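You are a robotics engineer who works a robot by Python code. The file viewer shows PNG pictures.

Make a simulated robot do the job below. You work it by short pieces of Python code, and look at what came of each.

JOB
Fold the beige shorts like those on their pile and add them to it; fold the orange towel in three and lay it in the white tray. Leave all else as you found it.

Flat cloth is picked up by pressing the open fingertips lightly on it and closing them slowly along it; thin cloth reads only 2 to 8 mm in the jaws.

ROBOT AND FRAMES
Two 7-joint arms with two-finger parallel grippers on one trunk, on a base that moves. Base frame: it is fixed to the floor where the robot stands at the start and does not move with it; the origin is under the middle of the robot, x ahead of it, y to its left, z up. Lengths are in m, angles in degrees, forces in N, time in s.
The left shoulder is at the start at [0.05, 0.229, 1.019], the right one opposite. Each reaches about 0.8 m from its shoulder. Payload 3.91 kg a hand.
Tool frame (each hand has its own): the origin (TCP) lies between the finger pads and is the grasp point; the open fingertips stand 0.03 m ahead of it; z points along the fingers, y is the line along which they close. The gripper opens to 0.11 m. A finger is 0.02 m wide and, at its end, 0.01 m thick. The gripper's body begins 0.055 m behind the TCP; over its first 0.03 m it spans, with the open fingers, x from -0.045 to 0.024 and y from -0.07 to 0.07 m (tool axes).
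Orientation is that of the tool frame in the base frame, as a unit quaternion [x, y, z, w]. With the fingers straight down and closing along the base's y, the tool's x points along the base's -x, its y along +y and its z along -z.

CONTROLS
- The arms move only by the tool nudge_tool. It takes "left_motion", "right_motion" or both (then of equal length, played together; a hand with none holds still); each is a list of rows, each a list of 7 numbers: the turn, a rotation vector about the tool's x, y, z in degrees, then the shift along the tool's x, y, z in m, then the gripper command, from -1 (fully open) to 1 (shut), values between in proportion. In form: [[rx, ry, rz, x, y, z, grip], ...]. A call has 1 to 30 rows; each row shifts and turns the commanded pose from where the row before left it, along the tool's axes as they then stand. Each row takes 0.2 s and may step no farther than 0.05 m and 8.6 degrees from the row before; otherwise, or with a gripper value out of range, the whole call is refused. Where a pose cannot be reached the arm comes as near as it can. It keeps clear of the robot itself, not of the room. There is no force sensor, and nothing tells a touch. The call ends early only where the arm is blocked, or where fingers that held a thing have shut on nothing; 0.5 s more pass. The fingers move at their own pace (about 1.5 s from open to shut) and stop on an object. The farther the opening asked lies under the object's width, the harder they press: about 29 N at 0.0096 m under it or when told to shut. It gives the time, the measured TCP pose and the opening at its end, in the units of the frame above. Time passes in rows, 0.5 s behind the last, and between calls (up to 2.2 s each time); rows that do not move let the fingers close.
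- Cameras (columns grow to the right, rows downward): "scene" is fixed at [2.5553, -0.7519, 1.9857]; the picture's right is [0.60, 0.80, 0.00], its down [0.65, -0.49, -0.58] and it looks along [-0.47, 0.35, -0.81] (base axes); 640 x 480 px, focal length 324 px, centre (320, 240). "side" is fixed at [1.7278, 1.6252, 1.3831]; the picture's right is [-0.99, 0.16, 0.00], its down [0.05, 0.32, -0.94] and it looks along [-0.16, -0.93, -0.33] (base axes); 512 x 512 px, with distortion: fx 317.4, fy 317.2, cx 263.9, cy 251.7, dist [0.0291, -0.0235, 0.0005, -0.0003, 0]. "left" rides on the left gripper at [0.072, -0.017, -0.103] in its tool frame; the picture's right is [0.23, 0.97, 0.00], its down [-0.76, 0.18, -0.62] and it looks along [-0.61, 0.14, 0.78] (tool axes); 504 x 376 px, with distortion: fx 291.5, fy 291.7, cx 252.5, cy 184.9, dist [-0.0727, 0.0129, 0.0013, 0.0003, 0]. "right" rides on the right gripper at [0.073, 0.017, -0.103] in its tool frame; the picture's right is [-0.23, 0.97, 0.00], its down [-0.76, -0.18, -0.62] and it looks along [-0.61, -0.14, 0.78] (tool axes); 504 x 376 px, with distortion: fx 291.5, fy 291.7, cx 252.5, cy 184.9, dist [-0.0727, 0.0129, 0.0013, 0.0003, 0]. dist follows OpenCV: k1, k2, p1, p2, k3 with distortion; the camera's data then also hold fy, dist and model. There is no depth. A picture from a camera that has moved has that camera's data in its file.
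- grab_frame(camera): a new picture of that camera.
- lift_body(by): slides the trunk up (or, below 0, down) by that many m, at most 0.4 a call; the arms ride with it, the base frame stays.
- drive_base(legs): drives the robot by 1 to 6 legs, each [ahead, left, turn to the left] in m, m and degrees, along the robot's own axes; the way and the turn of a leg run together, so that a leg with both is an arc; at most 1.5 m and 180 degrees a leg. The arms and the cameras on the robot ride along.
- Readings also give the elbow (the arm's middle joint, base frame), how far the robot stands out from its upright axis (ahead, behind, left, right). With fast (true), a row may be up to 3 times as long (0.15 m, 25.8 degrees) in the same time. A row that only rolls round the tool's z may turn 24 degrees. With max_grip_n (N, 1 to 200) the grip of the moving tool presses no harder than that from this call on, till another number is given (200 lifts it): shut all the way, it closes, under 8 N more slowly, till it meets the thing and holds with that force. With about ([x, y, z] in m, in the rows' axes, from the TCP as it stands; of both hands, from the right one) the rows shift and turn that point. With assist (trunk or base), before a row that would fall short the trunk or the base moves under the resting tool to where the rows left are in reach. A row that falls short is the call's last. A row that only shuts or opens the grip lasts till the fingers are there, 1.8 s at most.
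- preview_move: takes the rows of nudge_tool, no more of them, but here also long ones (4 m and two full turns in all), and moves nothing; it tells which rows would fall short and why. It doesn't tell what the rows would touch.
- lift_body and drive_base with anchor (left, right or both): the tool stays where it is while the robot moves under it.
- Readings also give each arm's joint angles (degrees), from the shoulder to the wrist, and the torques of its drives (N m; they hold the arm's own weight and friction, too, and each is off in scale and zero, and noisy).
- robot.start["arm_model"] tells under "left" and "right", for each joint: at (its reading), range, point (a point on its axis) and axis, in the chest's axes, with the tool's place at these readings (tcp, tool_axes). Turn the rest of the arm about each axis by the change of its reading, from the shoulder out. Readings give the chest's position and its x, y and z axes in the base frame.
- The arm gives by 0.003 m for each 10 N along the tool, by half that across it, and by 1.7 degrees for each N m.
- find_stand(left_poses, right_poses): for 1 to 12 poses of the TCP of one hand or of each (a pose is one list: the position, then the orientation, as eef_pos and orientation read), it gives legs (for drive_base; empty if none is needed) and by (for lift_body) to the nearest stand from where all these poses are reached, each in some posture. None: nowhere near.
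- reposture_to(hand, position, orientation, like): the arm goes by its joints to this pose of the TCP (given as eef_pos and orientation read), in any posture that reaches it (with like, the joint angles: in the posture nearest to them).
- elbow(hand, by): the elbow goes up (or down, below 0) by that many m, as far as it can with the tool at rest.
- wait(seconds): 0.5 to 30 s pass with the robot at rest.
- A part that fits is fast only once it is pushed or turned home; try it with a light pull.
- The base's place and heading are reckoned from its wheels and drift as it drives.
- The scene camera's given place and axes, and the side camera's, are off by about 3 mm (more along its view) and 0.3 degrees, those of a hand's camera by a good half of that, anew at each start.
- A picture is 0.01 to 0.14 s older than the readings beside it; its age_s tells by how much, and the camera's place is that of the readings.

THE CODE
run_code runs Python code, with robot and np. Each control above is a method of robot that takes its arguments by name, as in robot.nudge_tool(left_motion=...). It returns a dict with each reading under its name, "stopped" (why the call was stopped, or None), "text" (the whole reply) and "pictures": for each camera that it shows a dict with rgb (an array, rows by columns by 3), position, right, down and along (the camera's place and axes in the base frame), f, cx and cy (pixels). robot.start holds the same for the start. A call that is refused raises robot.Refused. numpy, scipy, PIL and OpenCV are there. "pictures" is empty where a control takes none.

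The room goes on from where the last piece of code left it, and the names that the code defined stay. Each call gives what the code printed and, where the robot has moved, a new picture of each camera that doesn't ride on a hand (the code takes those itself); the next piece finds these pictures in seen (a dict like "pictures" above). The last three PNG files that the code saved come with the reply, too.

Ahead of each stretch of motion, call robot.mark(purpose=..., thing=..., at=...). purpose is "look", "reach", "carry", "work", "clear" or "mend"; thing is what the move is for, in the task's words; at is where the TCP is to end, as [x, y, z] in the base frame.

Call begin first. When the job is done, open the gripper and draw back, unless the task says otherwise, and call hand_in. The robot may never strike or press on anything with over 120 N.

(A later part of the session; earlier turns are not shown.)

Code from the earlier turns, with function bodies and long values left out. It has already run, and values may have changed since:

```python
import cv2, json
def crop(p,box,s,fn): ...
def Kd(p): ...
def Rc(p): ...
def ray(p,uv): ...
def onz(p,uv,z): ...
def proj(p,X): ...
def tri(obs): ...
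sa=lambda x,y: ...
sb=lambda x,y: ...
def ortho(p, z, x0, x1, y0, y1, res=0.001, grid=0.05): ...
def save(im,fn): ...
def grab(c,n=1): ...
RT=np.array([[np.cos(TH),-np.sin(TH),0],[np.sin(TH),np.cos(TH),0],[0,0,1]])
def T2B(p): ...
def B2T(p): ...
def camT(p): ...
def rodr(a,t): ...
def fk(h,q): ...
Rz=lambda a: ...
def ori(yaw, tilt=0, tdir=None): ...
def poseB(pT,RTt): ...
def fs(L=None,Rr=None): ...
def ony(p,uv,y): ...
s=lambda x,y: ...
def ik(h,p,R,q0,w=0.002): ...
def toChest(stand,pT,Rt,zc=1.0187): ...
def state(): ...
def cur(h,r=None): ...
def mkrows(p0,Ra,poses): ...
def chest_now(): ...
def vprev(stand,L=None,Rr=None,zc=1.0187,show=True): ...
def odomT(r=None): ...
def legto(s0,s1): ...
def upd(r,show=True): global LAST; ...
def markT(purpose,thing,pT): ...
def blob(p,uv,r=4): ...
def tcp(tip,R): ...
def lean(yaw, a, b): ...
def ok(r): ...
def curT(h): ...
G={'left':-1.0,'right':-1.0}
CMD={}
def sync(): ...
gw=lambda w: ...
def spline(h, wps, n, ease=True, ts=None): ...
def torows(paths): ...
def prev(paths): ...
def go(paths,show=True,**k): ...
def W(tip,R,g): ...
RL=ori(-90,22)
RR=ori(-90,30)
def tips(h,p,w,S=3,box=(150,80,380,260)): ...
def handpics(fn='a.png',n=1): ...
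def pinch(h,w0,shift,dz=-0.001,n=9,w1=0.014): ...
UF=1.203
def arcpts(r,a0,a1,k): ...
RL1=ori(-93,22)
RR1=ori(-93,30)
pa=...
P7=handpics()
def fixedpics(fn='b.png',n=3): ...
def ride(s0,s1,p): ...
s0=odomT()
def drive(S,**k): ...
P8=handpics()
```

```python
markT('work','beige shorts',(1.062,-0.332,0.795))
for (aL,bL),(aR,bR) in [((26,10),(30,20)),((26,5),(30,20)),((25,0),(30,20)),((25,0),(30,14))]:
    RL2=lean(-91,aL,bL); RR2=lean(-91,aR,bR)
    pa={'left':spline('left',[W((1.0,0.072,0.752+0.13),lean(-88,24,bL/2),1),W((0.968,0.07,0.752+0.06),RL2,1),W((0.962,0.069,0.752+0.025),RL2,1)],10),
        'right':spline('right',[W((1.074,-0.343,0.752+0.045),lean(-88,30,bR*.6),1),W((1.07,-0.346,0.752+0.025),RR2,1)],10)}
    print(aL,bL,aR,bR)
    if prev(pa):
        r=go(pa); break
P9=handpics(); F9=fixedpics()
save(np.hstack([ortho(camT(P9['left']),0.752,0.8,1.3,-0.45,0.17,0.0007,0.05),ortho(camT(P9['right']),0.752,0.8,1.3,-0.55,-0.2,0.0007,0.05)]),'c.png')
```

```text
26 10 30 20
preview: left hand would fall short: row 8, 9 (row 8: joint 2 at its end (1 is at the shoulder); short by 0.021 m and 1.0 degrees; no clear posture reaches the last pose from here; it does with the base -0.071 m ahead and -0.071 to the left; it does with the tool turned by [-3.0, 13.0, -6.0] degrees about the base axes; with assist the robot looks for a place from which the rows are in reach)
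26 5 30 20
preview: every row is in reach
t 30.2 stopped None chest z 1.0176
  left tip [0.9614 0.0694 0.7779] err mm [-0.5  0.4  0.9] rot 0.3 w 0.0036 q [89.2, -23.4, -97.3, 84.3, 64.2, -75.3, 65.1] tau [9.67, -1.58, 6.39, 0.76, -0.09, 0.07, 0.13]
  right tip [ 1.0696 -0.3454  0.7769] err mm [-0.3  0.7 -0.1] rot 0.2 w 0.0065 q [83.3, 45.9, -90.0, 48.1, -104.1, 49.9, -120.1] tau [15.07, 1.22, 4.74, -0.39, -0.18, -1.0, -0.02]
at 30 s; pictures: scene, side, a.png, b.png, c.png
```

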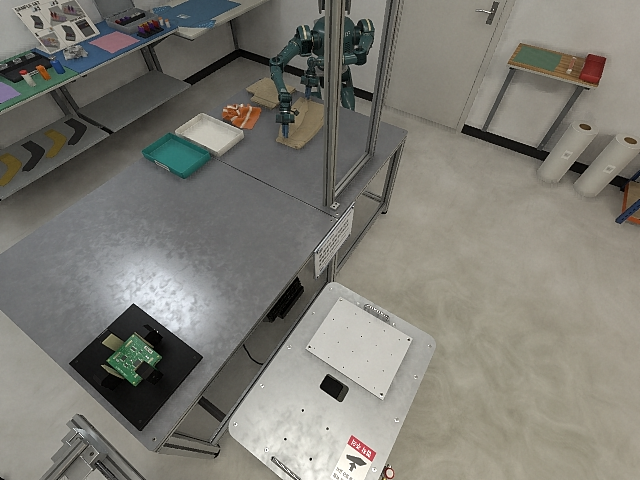

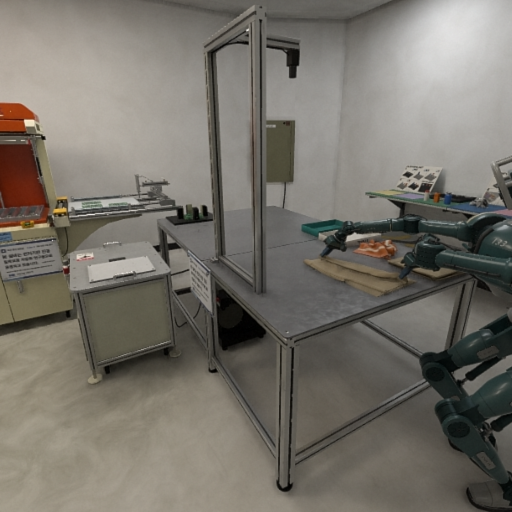

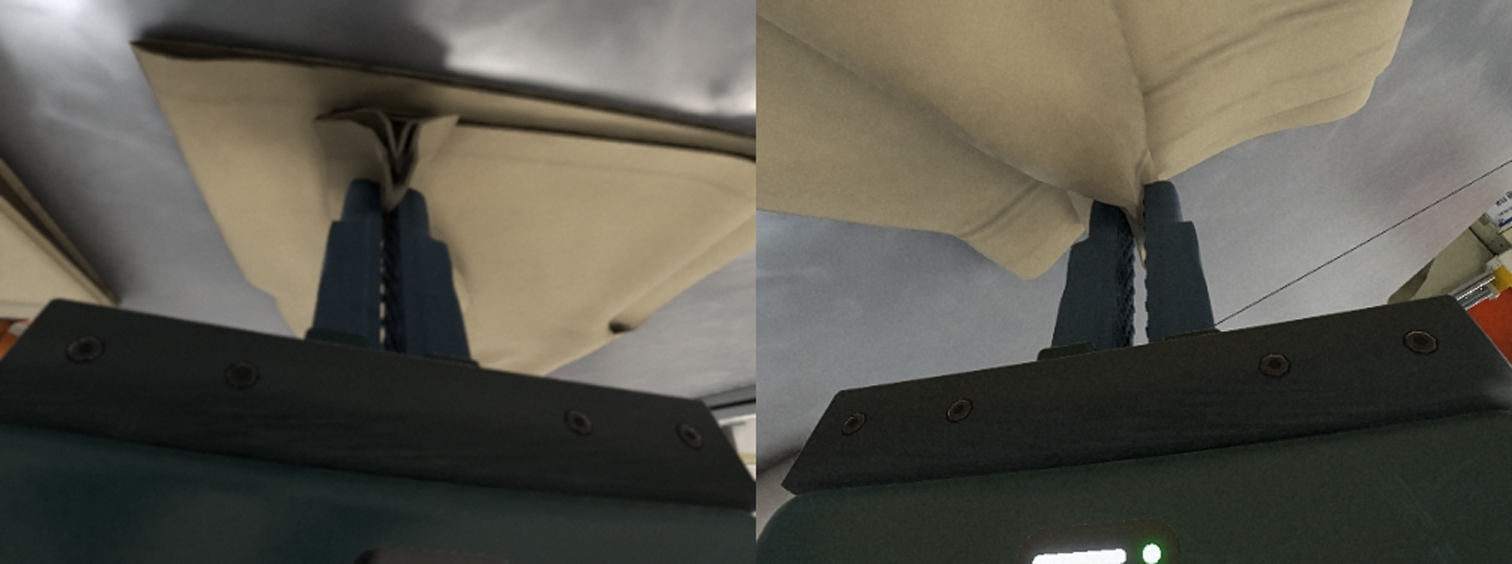

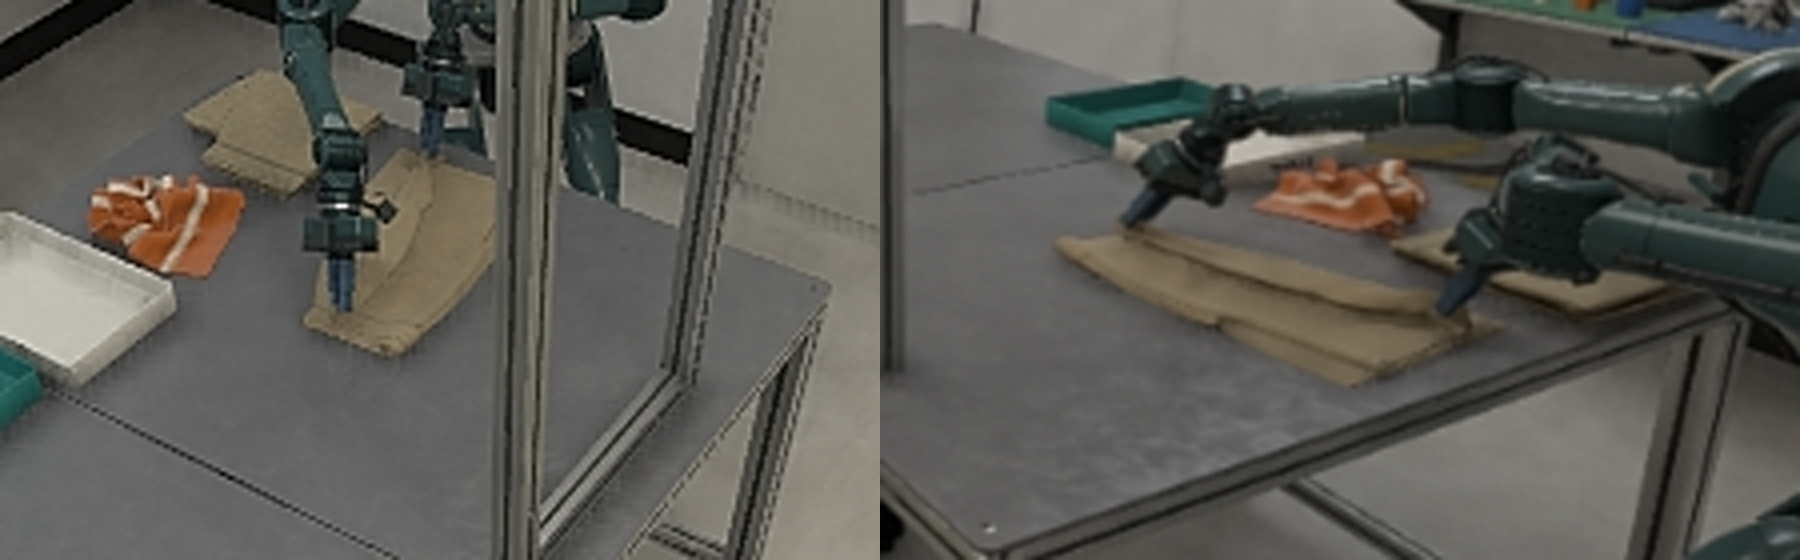

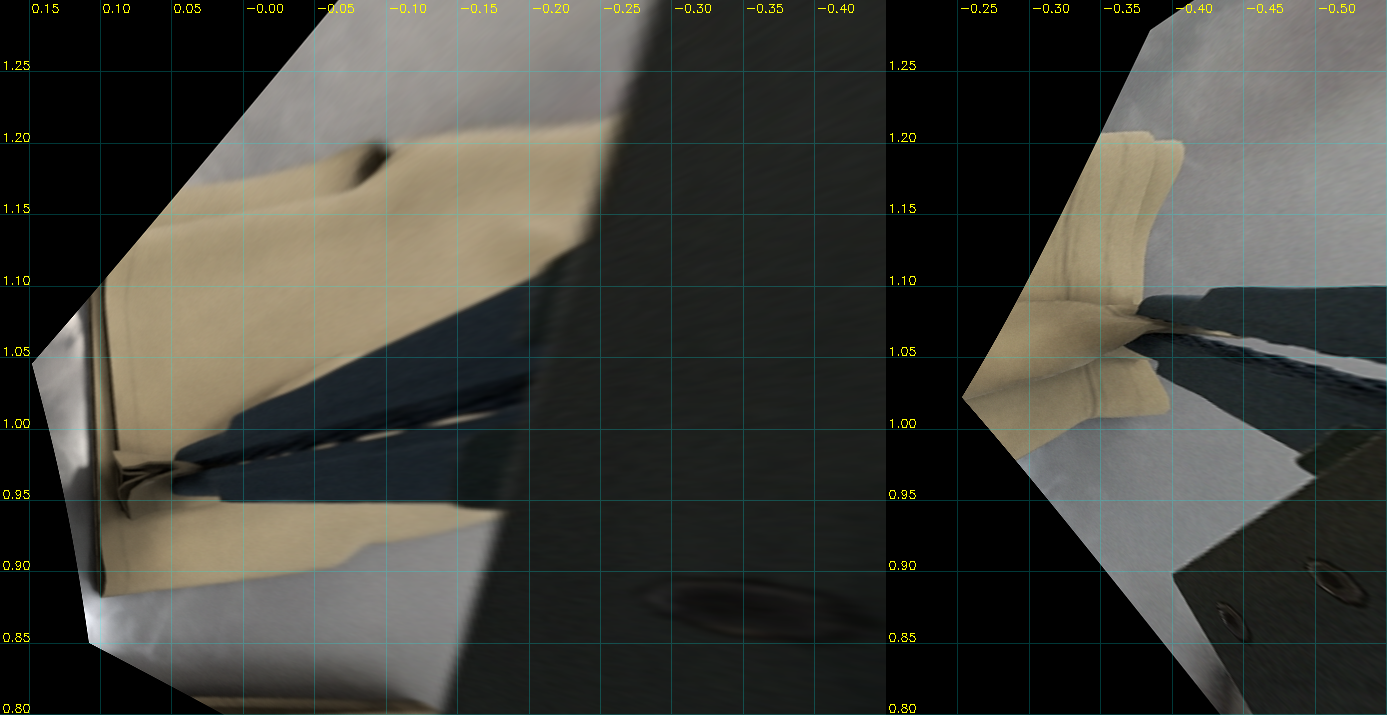

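```python
F9=dict(scene=grab('scene',8),side=grab('side',8))
save(np.hstack([ortho(camT(F9['side']),0.755,0.8,1.3,-0.45,0.17,0.0008,0.05),ortho(camT(F9['scene']),0.755,0.8,1.3,-0.45,0.17,0.0008,0.05)]),'a.png')
crop(P9['left'],(230,30,504,270),4,'b.png'); crop(P9['right'],(200,0,504,200),4,'c.png')
```

```text
at 30 s; pictures: a.png, b.png, c.png
```

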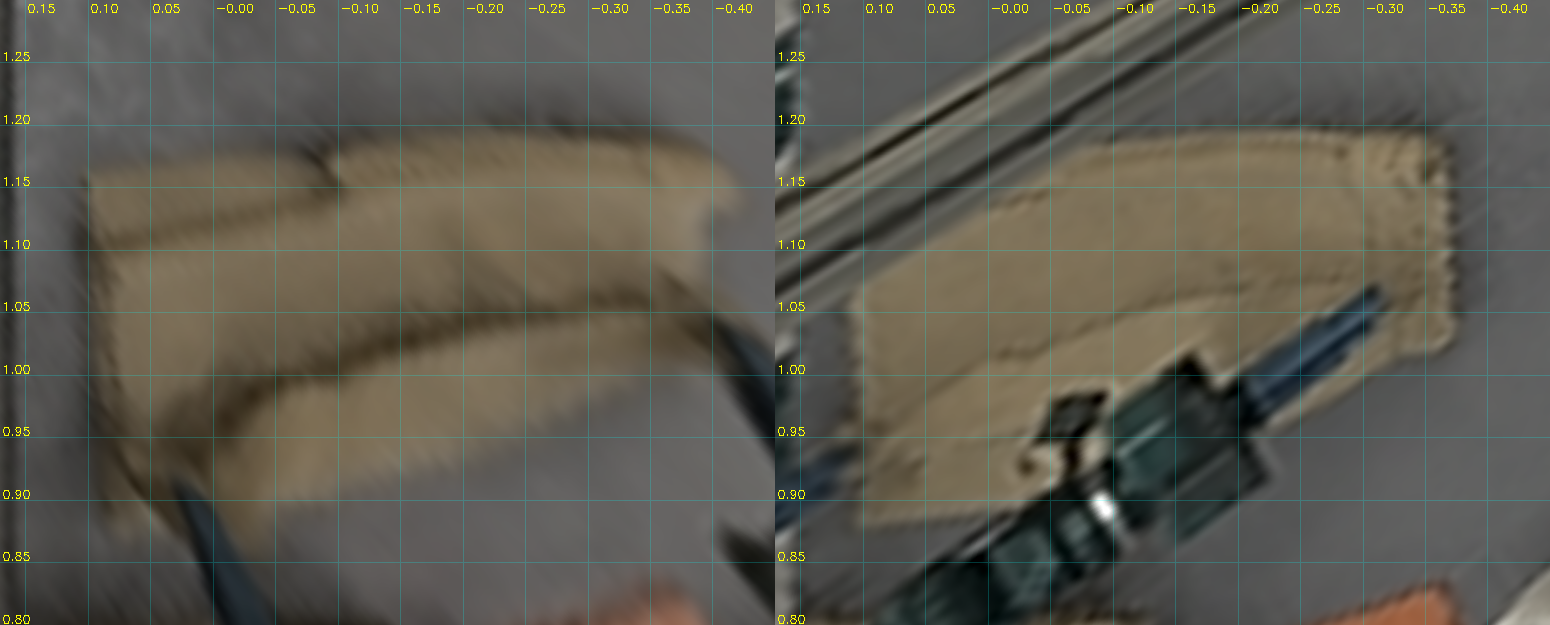

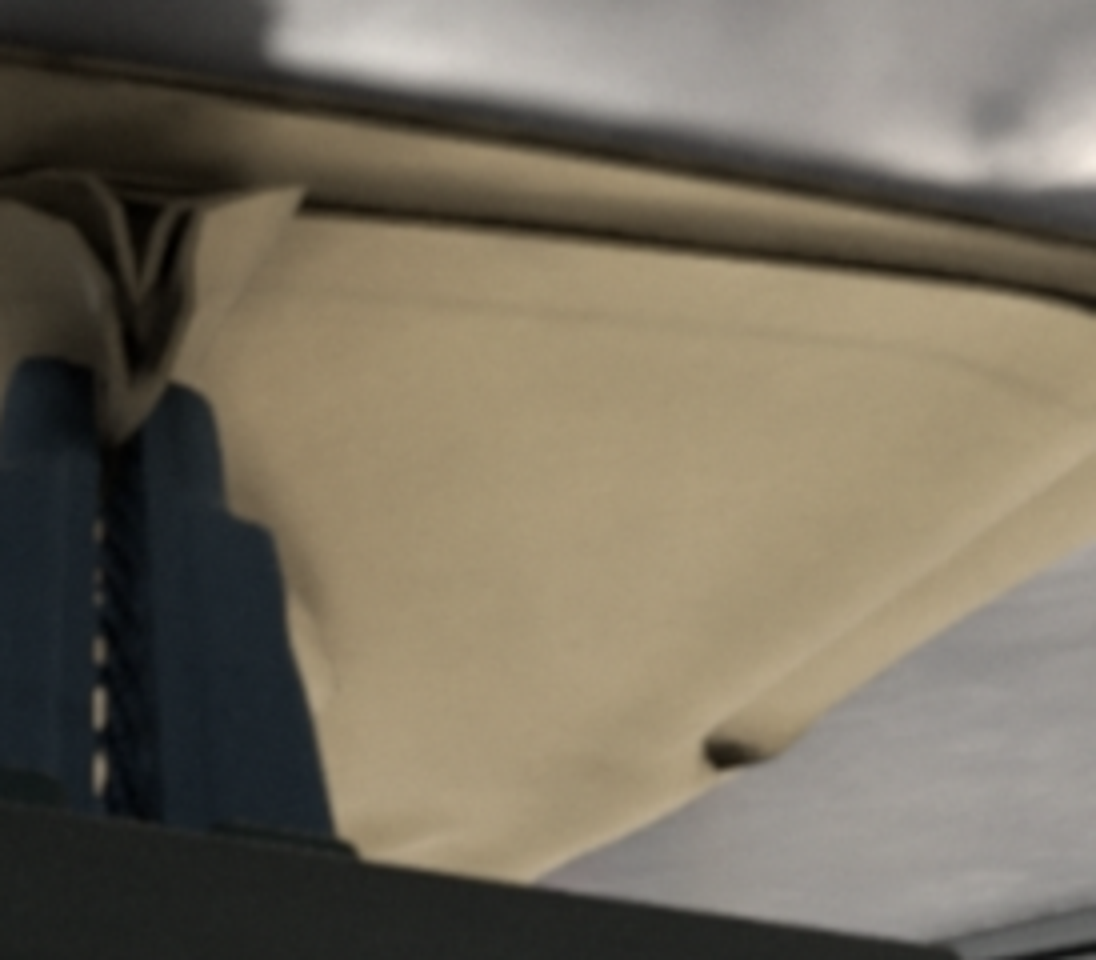

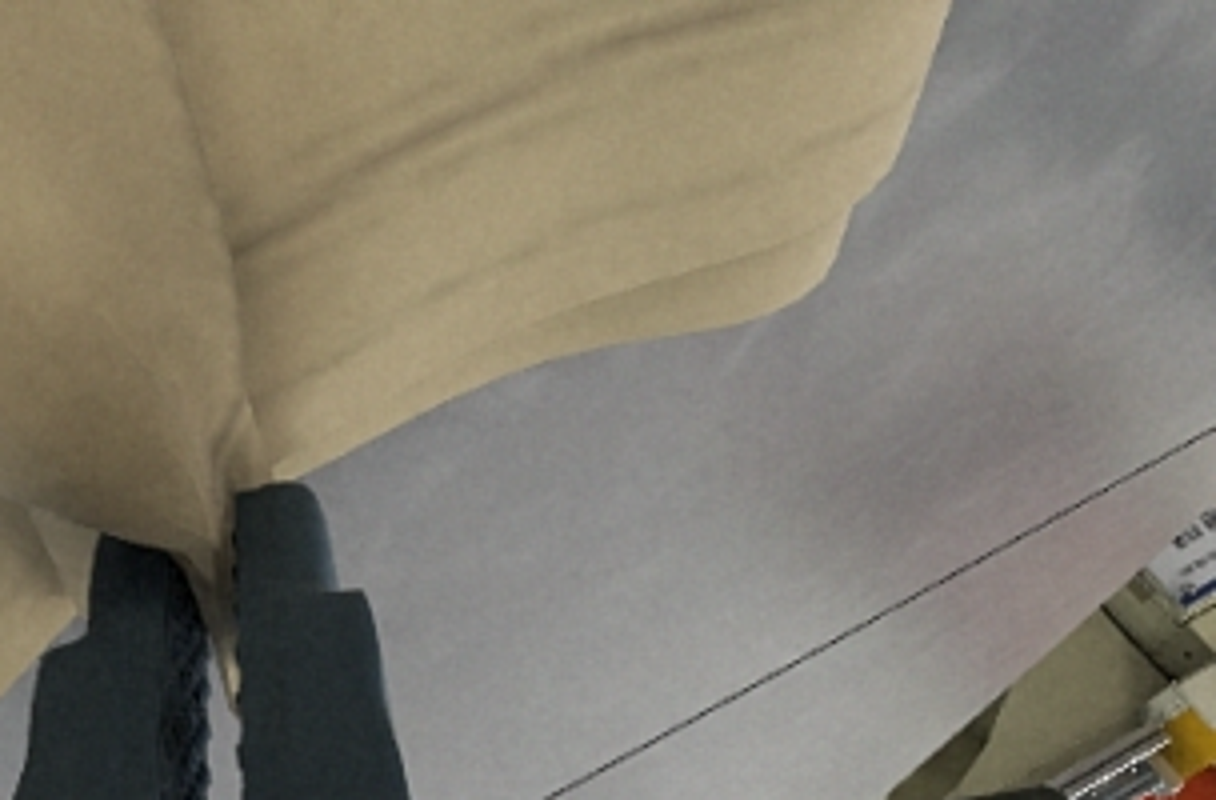

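```python
markT('mend','beige shorts',(1.165,-0.33,0.895))
RL3=lean(-90,22,0); RR3=lean(-90,34,28)
pa={'left':spline('left',[W((UF-0.16,0.066,0.752+0.11),lean(-90,24,3),1),W((UF-0.015,0.06,0.752+0.232),RL3,1)],10),
    'right':spline('right',[W((UF-0.092,-0.346,0.752+0.065),lean(-90,32,24),1),W((UF-0.02,-0.346,0.752+0.122),RR3,1)],10)}
if prev(pa): r=go(pa)
P10=handpics(); F10=fixedpics()
```

```text
preview: every row is in reach
t 32.7 stopped None chest z 1.0188
  left tip [1.188  0.06   0.9842] err mm [-0.   0.   0.2] rot 0.2 w 0.0036 q [102.5, 1.9, -74.7, 74.1, 87.5, -88.9, 27.8] tau [14.12, 0.47, 6.27, 0.22, -0.15, 0.22, 0.16]
  right tip [ 1.1829 -0.345   0.8735] err mm [-0.2  0.9 -0.5] rot 0.3 w 0.0063 q [90.7, 27.9, -86.2, 28.2, -103.0, 50.5, -122.3] tau [16.85, 0.68, 3.08, 0.7, -0.2, -0.99, 0.01]
at 35 s; pictures: scene, side, a.png, b.png
```

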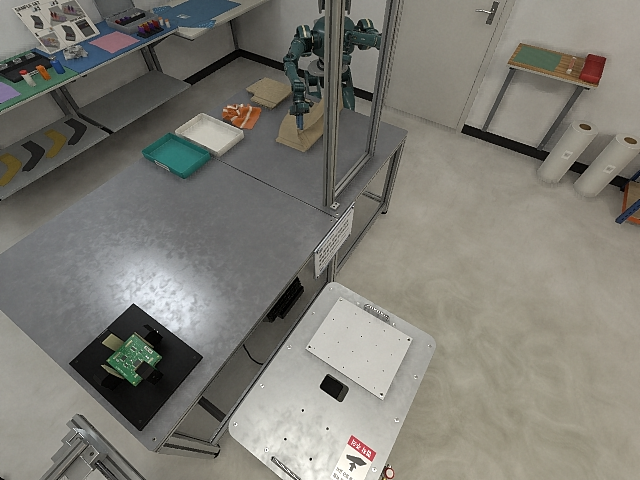

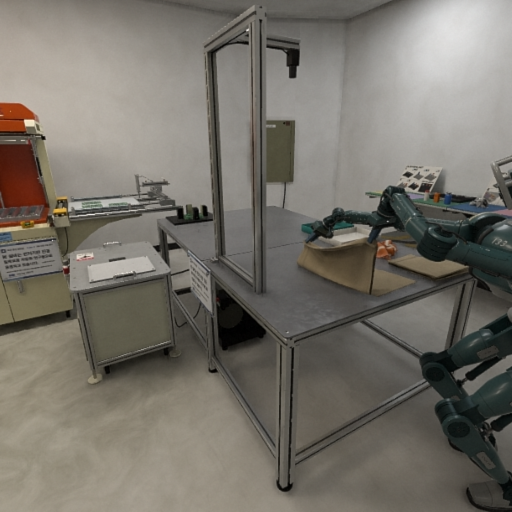

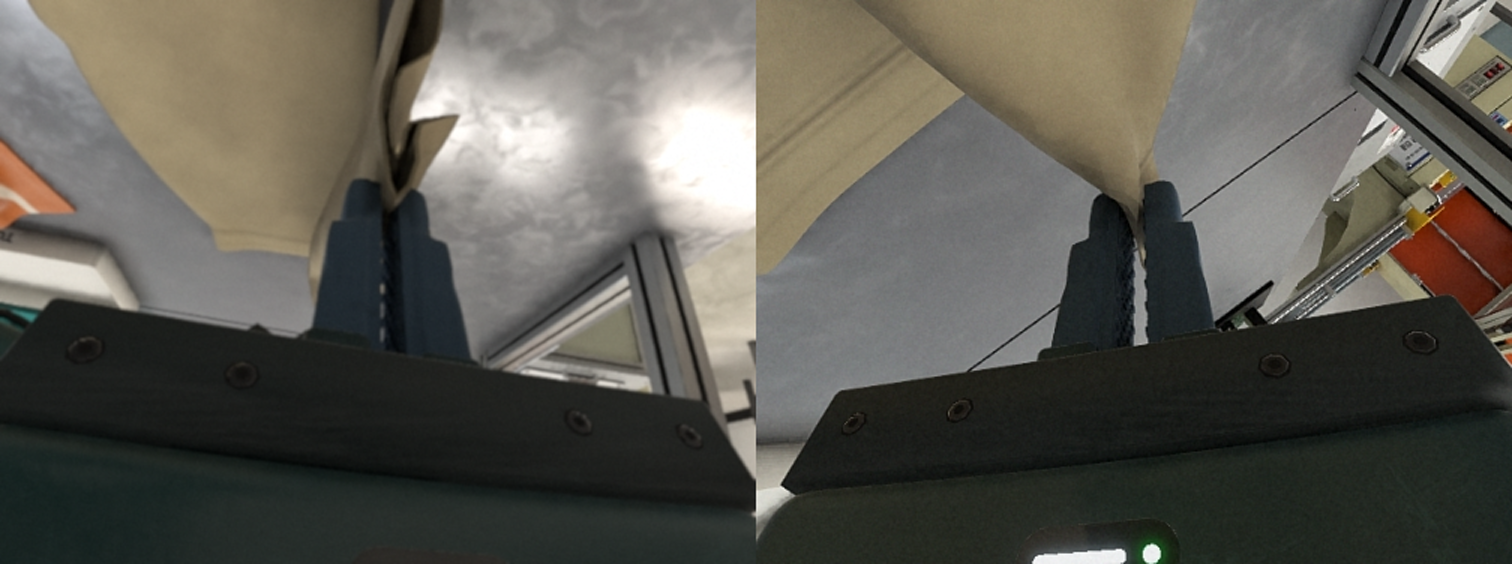

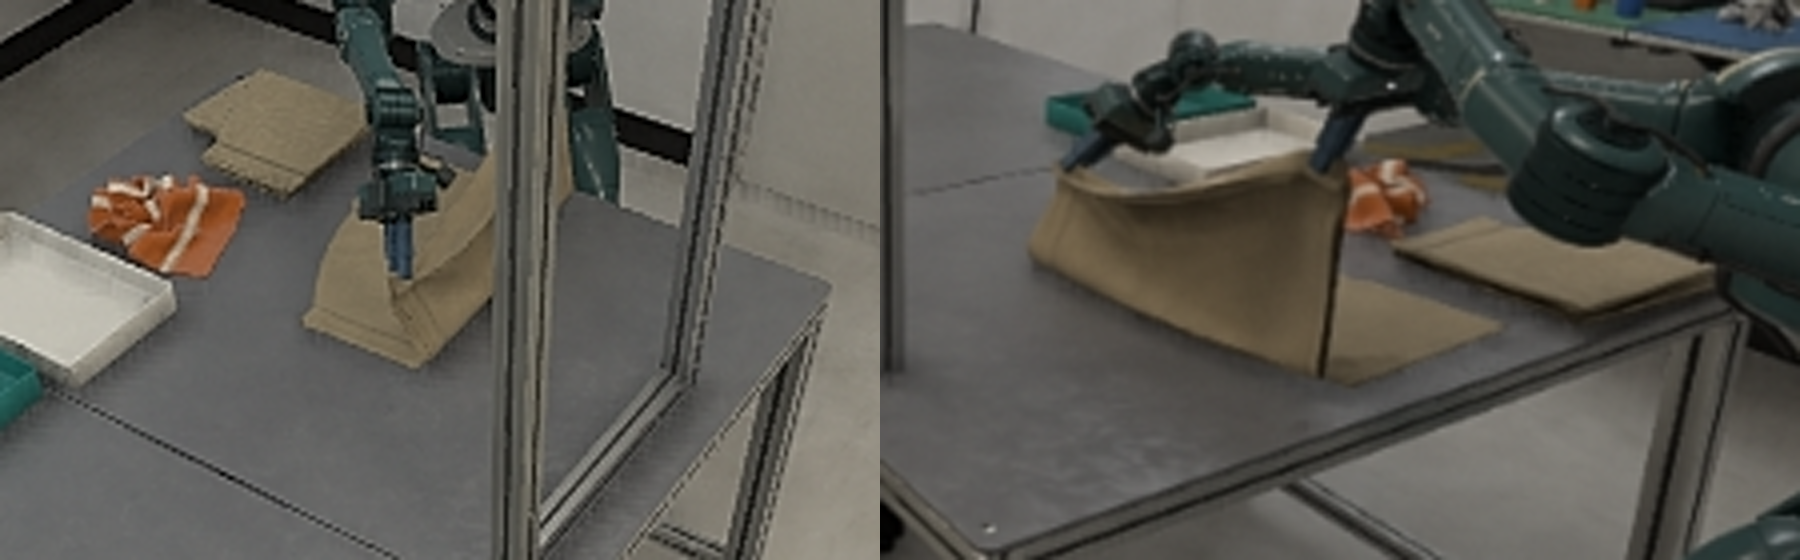

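```python
markT('work','beige shorts',(1.062,-0.332,0.80))
RL2=lean(-91,26,4); RR2=lean(-91,30,22)
pa={'left':spline('left',[W((UF-0.06,0.063,0.752+0.207),lean(-90,23,1),1),W((UF-0.125,0.068,0.752+0.145),lean(-90,24,2),1),W((UF-0.19,0.072,0.752+0.075),RL2,1),W((UF-0.24,0.073,0.752+0.027),RL2,1)],14),
    'right':spline('right',[W((UF-0.075,-0.347,0.752+0.078),lean(-90,32,25),1),W((UF-0.133,-0.347,0.752+0.025),RR2,1)],14)}
if prev(pa): r=go(pa)
P11=handpics(); F11=fixedpics(n=6)
save(np.hstack([ortho(camT(F11['side']),0.757,0.8,1.3,-0.45,0.17,0.0008,0.05),ortho(camT(P11['left']),0.757,0.8,1.3,-0.45,0.17,0.0008,0.05)]),'c.png')
```

```text
preview: every row is in reach
t 37.7 stopped None chest z 1.0188
  left tip [0.9632 0.0721 0.7791] err mm [ 0.3 -0.8  0.1] rot 0.4 w 0.0036 q [88.1, -22.1, -96.4, 85.8, 63.3, -75.5, 65.2] tau [9.25, -1.6, 7.13, 1.83, 0.12, 0.2, 0.07]
  right tip [ 1.0691 -0.3461  0.7767] err mm [-1.   0.7 -0.2] rot 0.4 w 0.0065 q [82.2, 47.0, -88.4, 48.8, -103.3, 48.6, -120.7] tau [14.88, 1.41, 4.85, -0.33, -0.34, -1.05, 0.04]
at 38 s; pictures: scene, side, a.png, b.png, c.png
```

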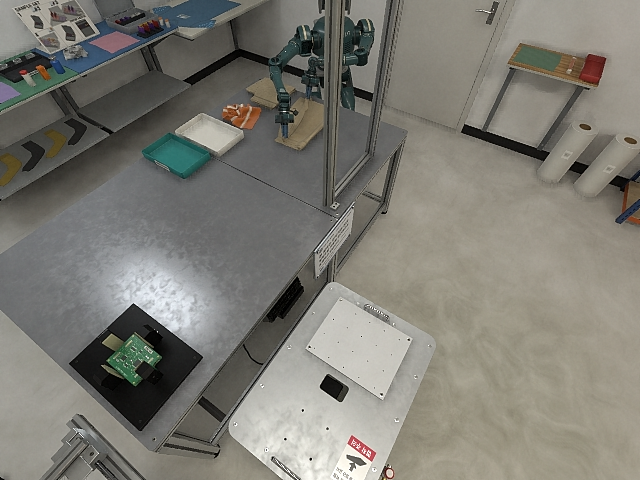

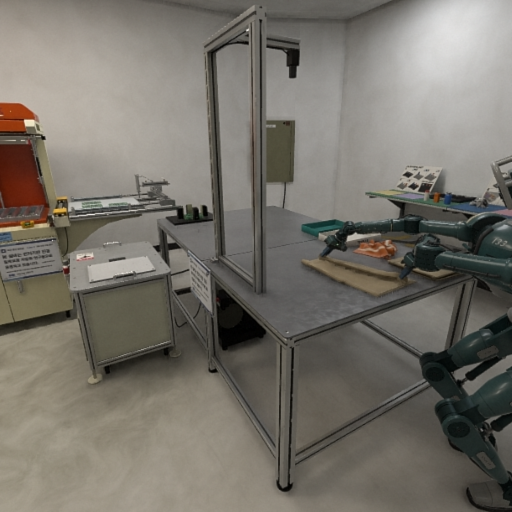

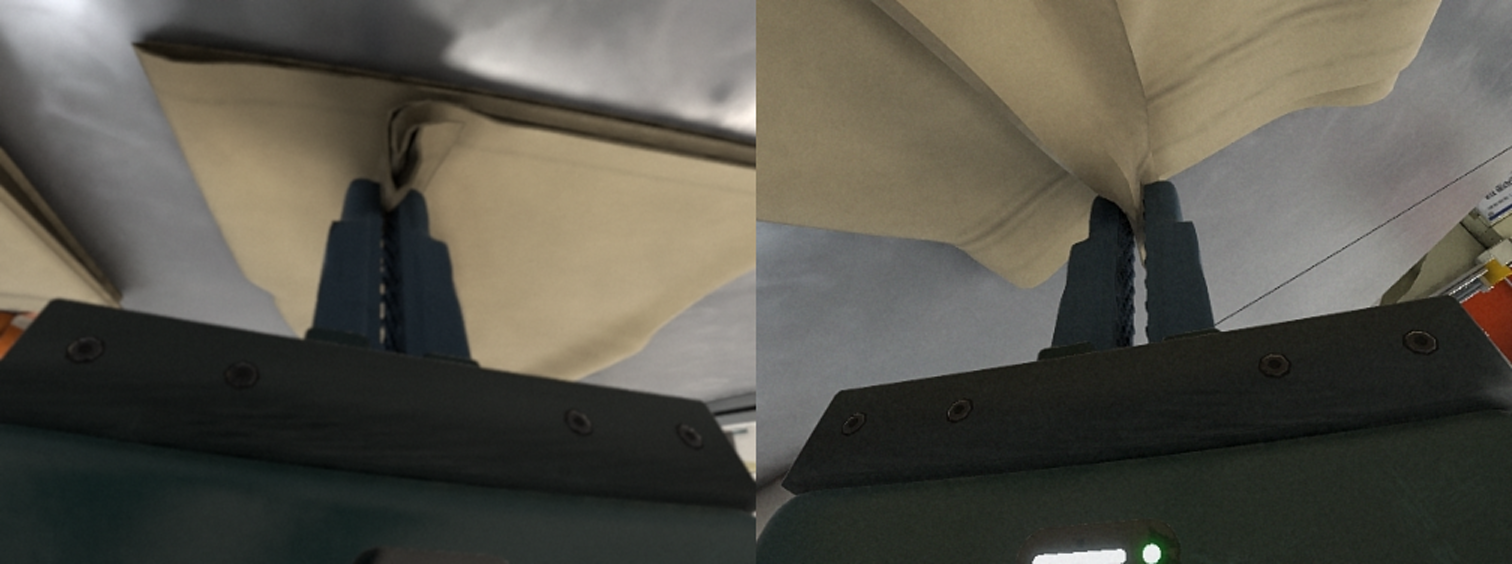

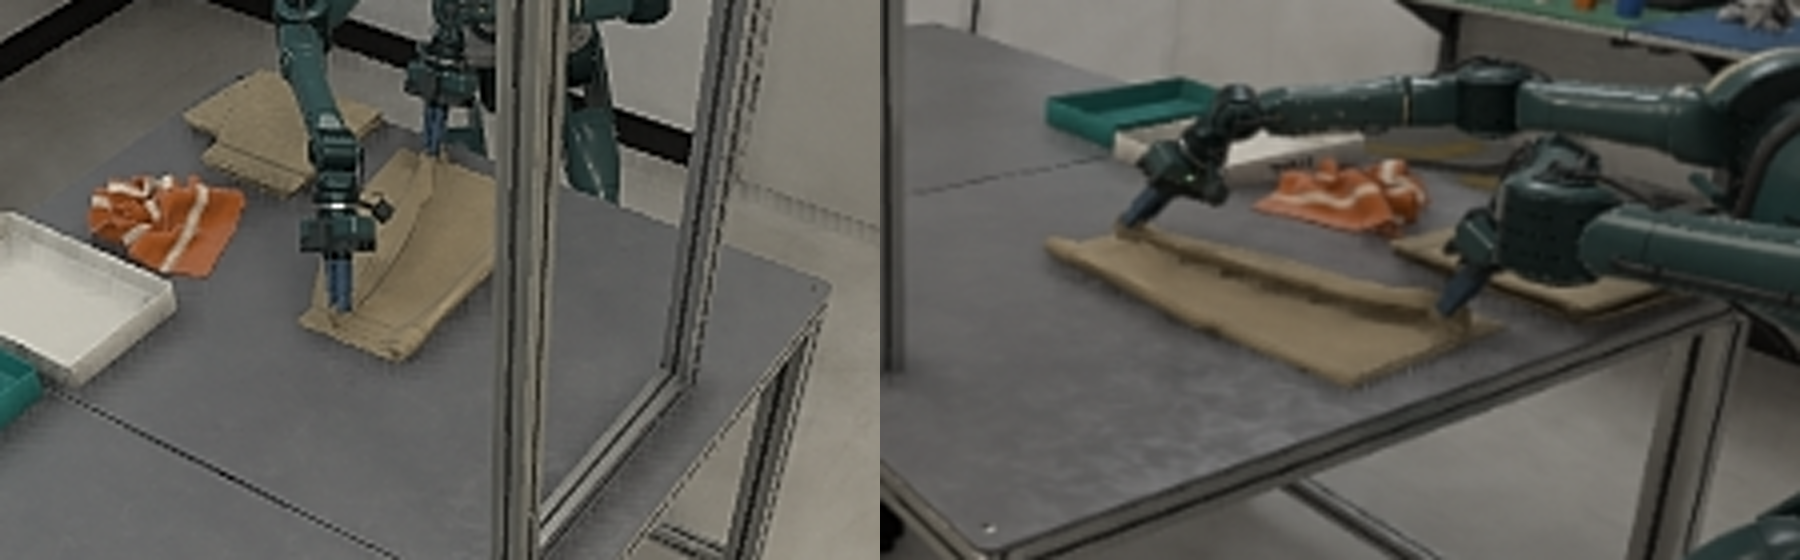

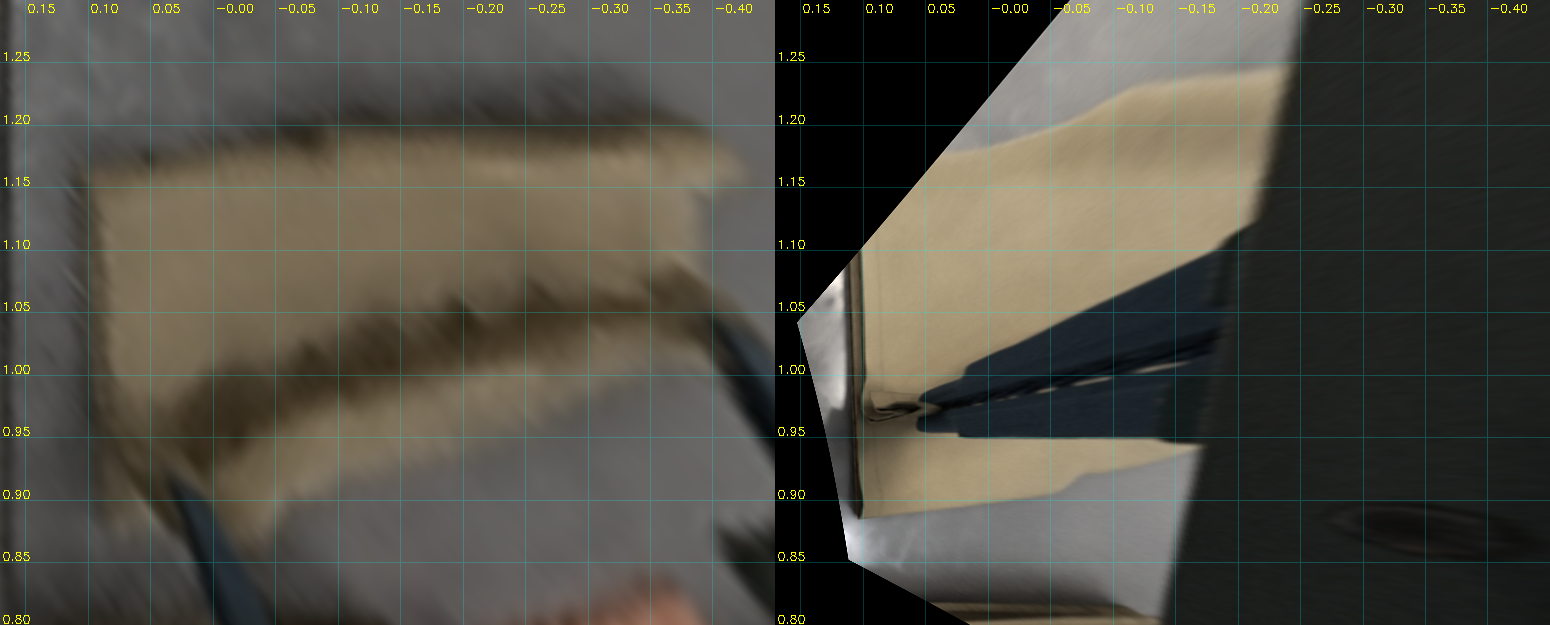

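```python
markT('clear','beige shorts',(1.0,-0.24,0.93))
g7=gw(0.075)
pl=[W((0.961,0.073,0.777),RL2,g7)]*3+[W((0.962,0.074,0.782),RL2,g7)]
pr=[W((1.063,-0.347,0.776),RR2,g7),W((1.055,-0.347,0.777),RR2,g7),W((1.048,-0.346,0.78),RR2,g7),W((1.044,-0.345,0.787),RR2,g7)]
sv=dict(CMD); gs=dict(G)
CMD['left']=pl[-1][:2]; CMD['right']=pr[-1][:2]; G['left']=G['right']=g7
pl+=spline('left',[W((0.975,0.085,0.84),lean(-88,20,0),g7),W((1.03,0.12,0.92),ori(-80,10),g7)],8)
pr+=spline('right',[W((1.03,-0.325,0.845),lean(-88,26,14),g7),W((0.99,-0.22,0.92),ori(-80,12),g7)],8)
CMD.update(sv); G.update(gs)
pa={'left':pl,'right':pr}
if prev(pa): r=go(pa)
P12=handpics(); F12=fixedpics(n=6)
save(np.hstack([ortho(camT(F12['side']),0.757,0.8,1.3,-0.45,0.17,0.0008,0.05),ortho(camT(P12['left']),0.757,0.8,1.3,-0.45,0.17,0.0008,0.05)]),'c.png')
```

```text
preview: every row is in reach
t 40.6 stopped None chest z 1.0192
  left tip [1.0297 0.1207 0.9201] err mm [-0.4  0.7  0.1] rot 0.2 w 0.0748 q [99.4, -13.4, -76.8, 84.0, 89.0, -97.3, 62.0] tau [11.11, 1.11, 6.53, -0.44, -0.12, -0.08, 0.11]
  right tip [ 0.9892 -0.2195  0.9202] err mm [-0.7  0.5  0.2] rot 0.1 w 0.0748 q [102.9, 56.9, -88.3, 71.6, -96.7, 96.5, -130.7] tau [12.3, -1.43, 5.17, -0.07, -0.03, -0.13, -0.11]
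at 41 s; pictures: scene, side, a.png, b.png, c.png
```

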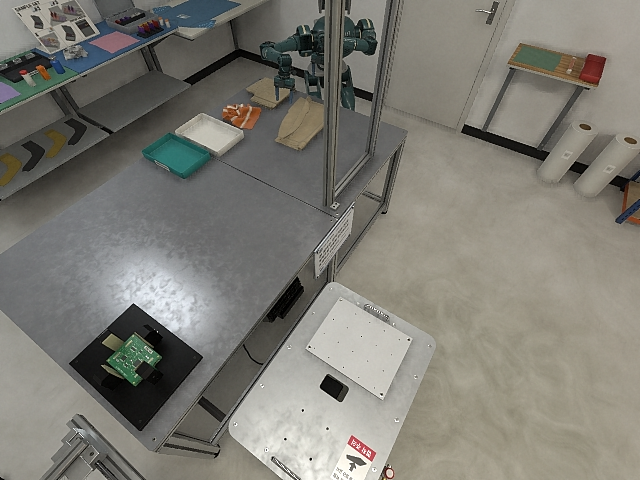

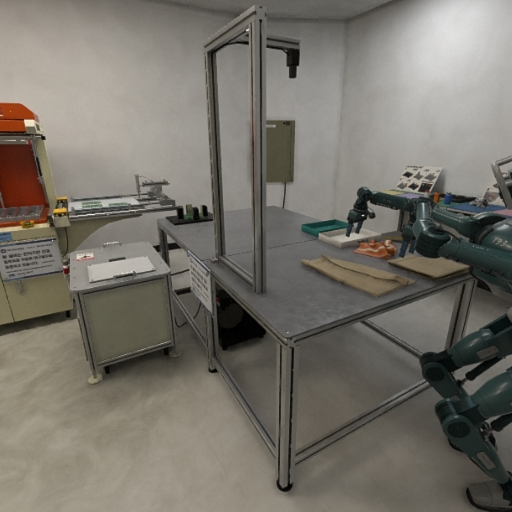

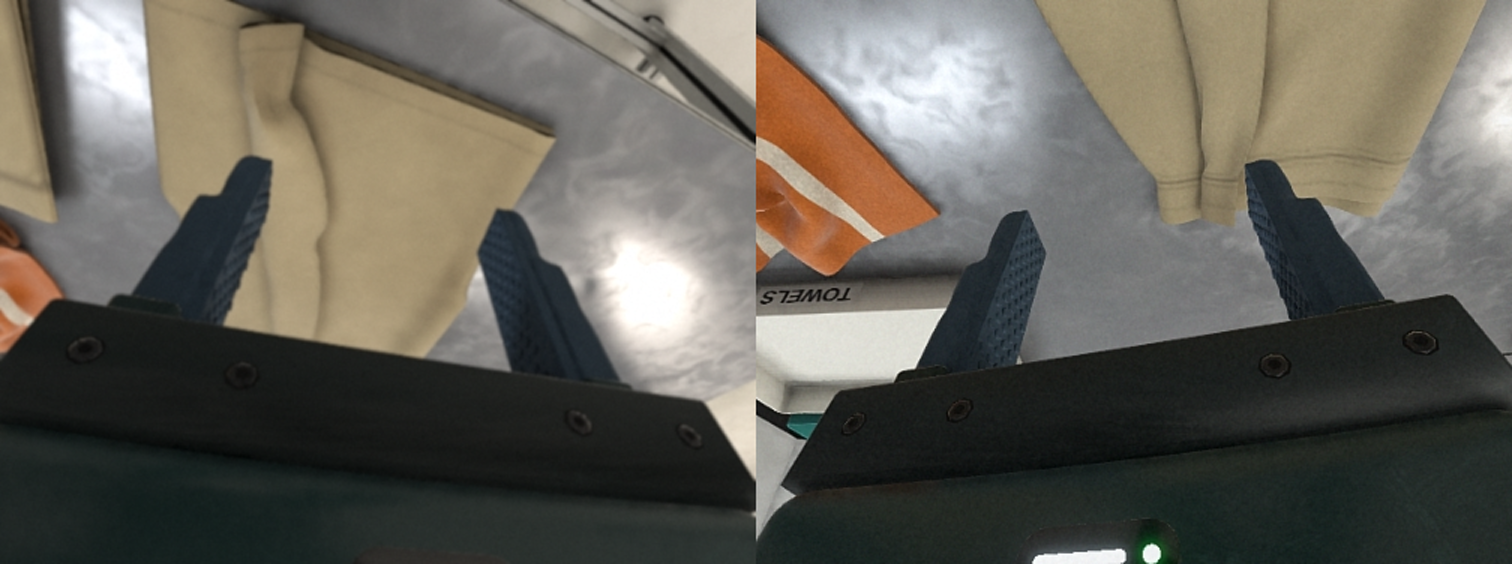

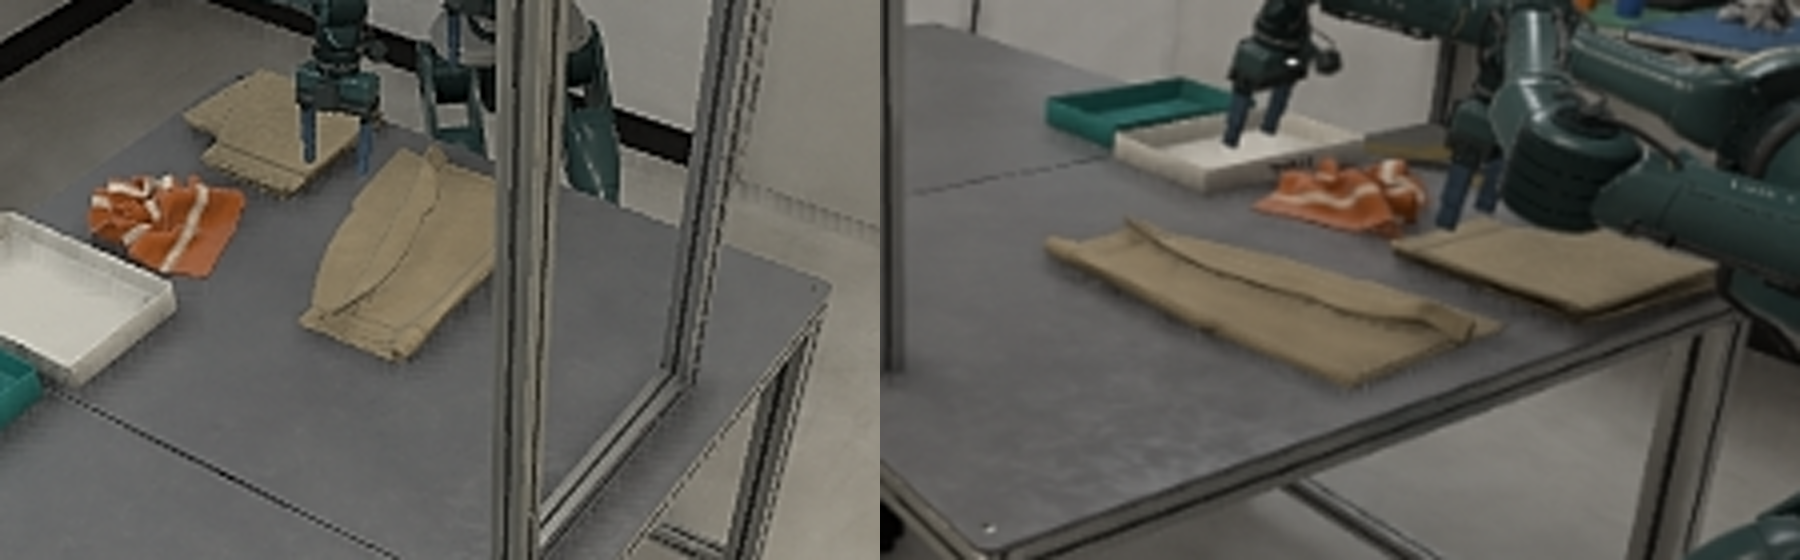

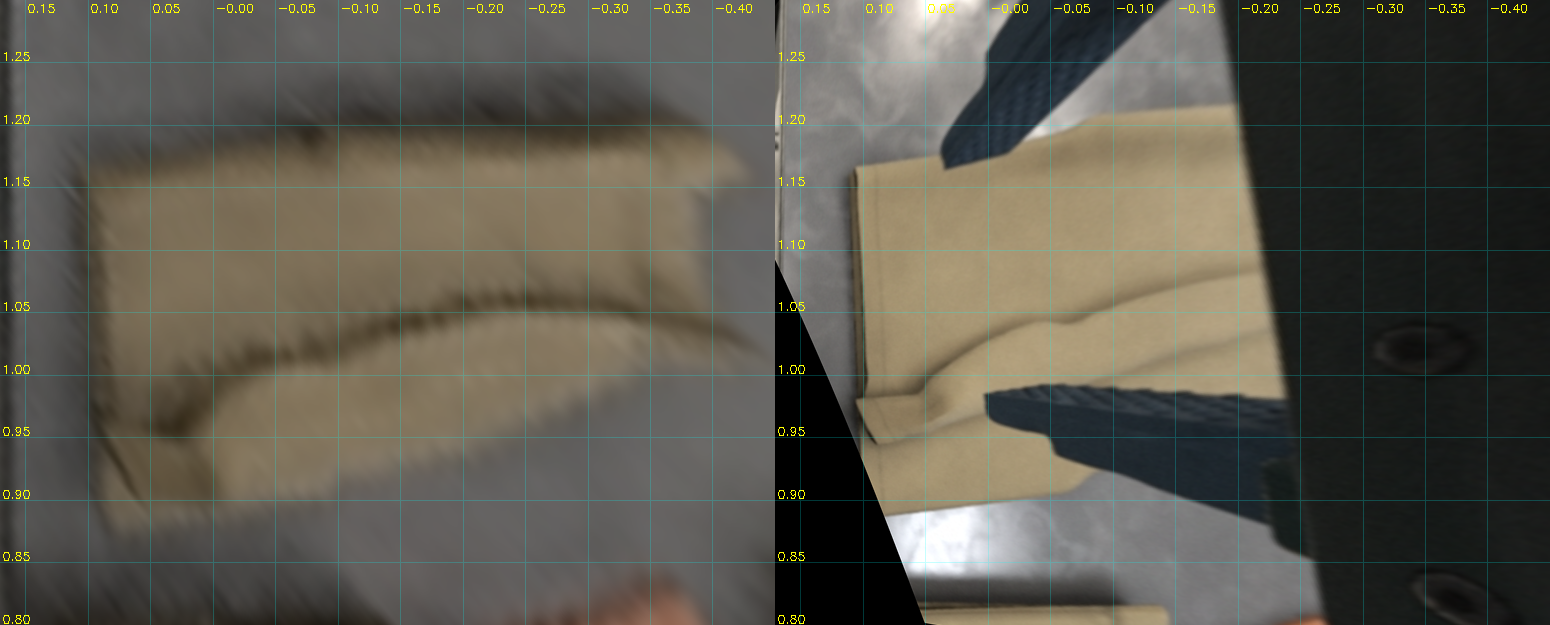

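```python
save(np.hstack([ortho(camT(P12['right']),0.764,0.85,1.27,-0.45,-0.1,0.0006,0.05),ortho(camT(P12['left']),0.764,0.85,1.27,-0.27,0.15,0.0006,0.05),ortho(camT(F12['scene']),0.764,0.85,1.27,-0.42,0.15,0.0006,0.05)]),'a.png')
def low(R,w=0.0):
    return min((R@np.array([x,y,0]))[2] for x in(-.01,.01) for y in(-w/2-.008,w/2+.008))
for aL,bL in [(30,-20),(35,-25),(35,-30)]:
    RLs=lean(-90,aL,bL); RRs=lean(-90,30,-5)
    print(aL,bL,low(RLs),low(RRs))
    prev({'left':[W((1.065,-0.01,0.80),RLs,1),W((1.0,-0.01,0.78),RLs,1),W((0.93,-0.01,0.78),RLs,1)],'right':[W((1.11,-0.25,0.80),RRs,1),W((1.11,-0.25,0.765),RRs,1),W((0.98,-0.25,0.78),RRs,1)]})
```

```text
30 -20 -0.0074346242505348905 -0.005678219432439993
too long left 0.1791509860380057 28.707394659048592
too long right 0.1757970584295243 20.789429367390593
preview: left hand would fall short: row 3 (row 3: joint 2 at its end (1 is at the shoulder); short by 0.003 m and 0.0 degrees; no clear posture reaches the last pose from here; it does with the base -0.071 m ahead and -0.071 to the left; it does with the tool turned by [-7.0, 11.0, -7.0] degrees about the base axes; with assist the robot looks for a place from which the rows are in reach)
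35 -25 -0.008579314001182439 -0.005678219432439993
too long left 0.17957398659985074 35.04082377415748
too long right 0.1757970584295243 20.789429367390593
preview: every row is in reach
35 -30 -0.008967317648921539 -0.005678219432439993
too long left 0.18077456928213018 38.41846465151285
too long right 0.1757970584295243 20.789429367390593
preview: every row is in reach
at 41 s; pictures: scene, side
```

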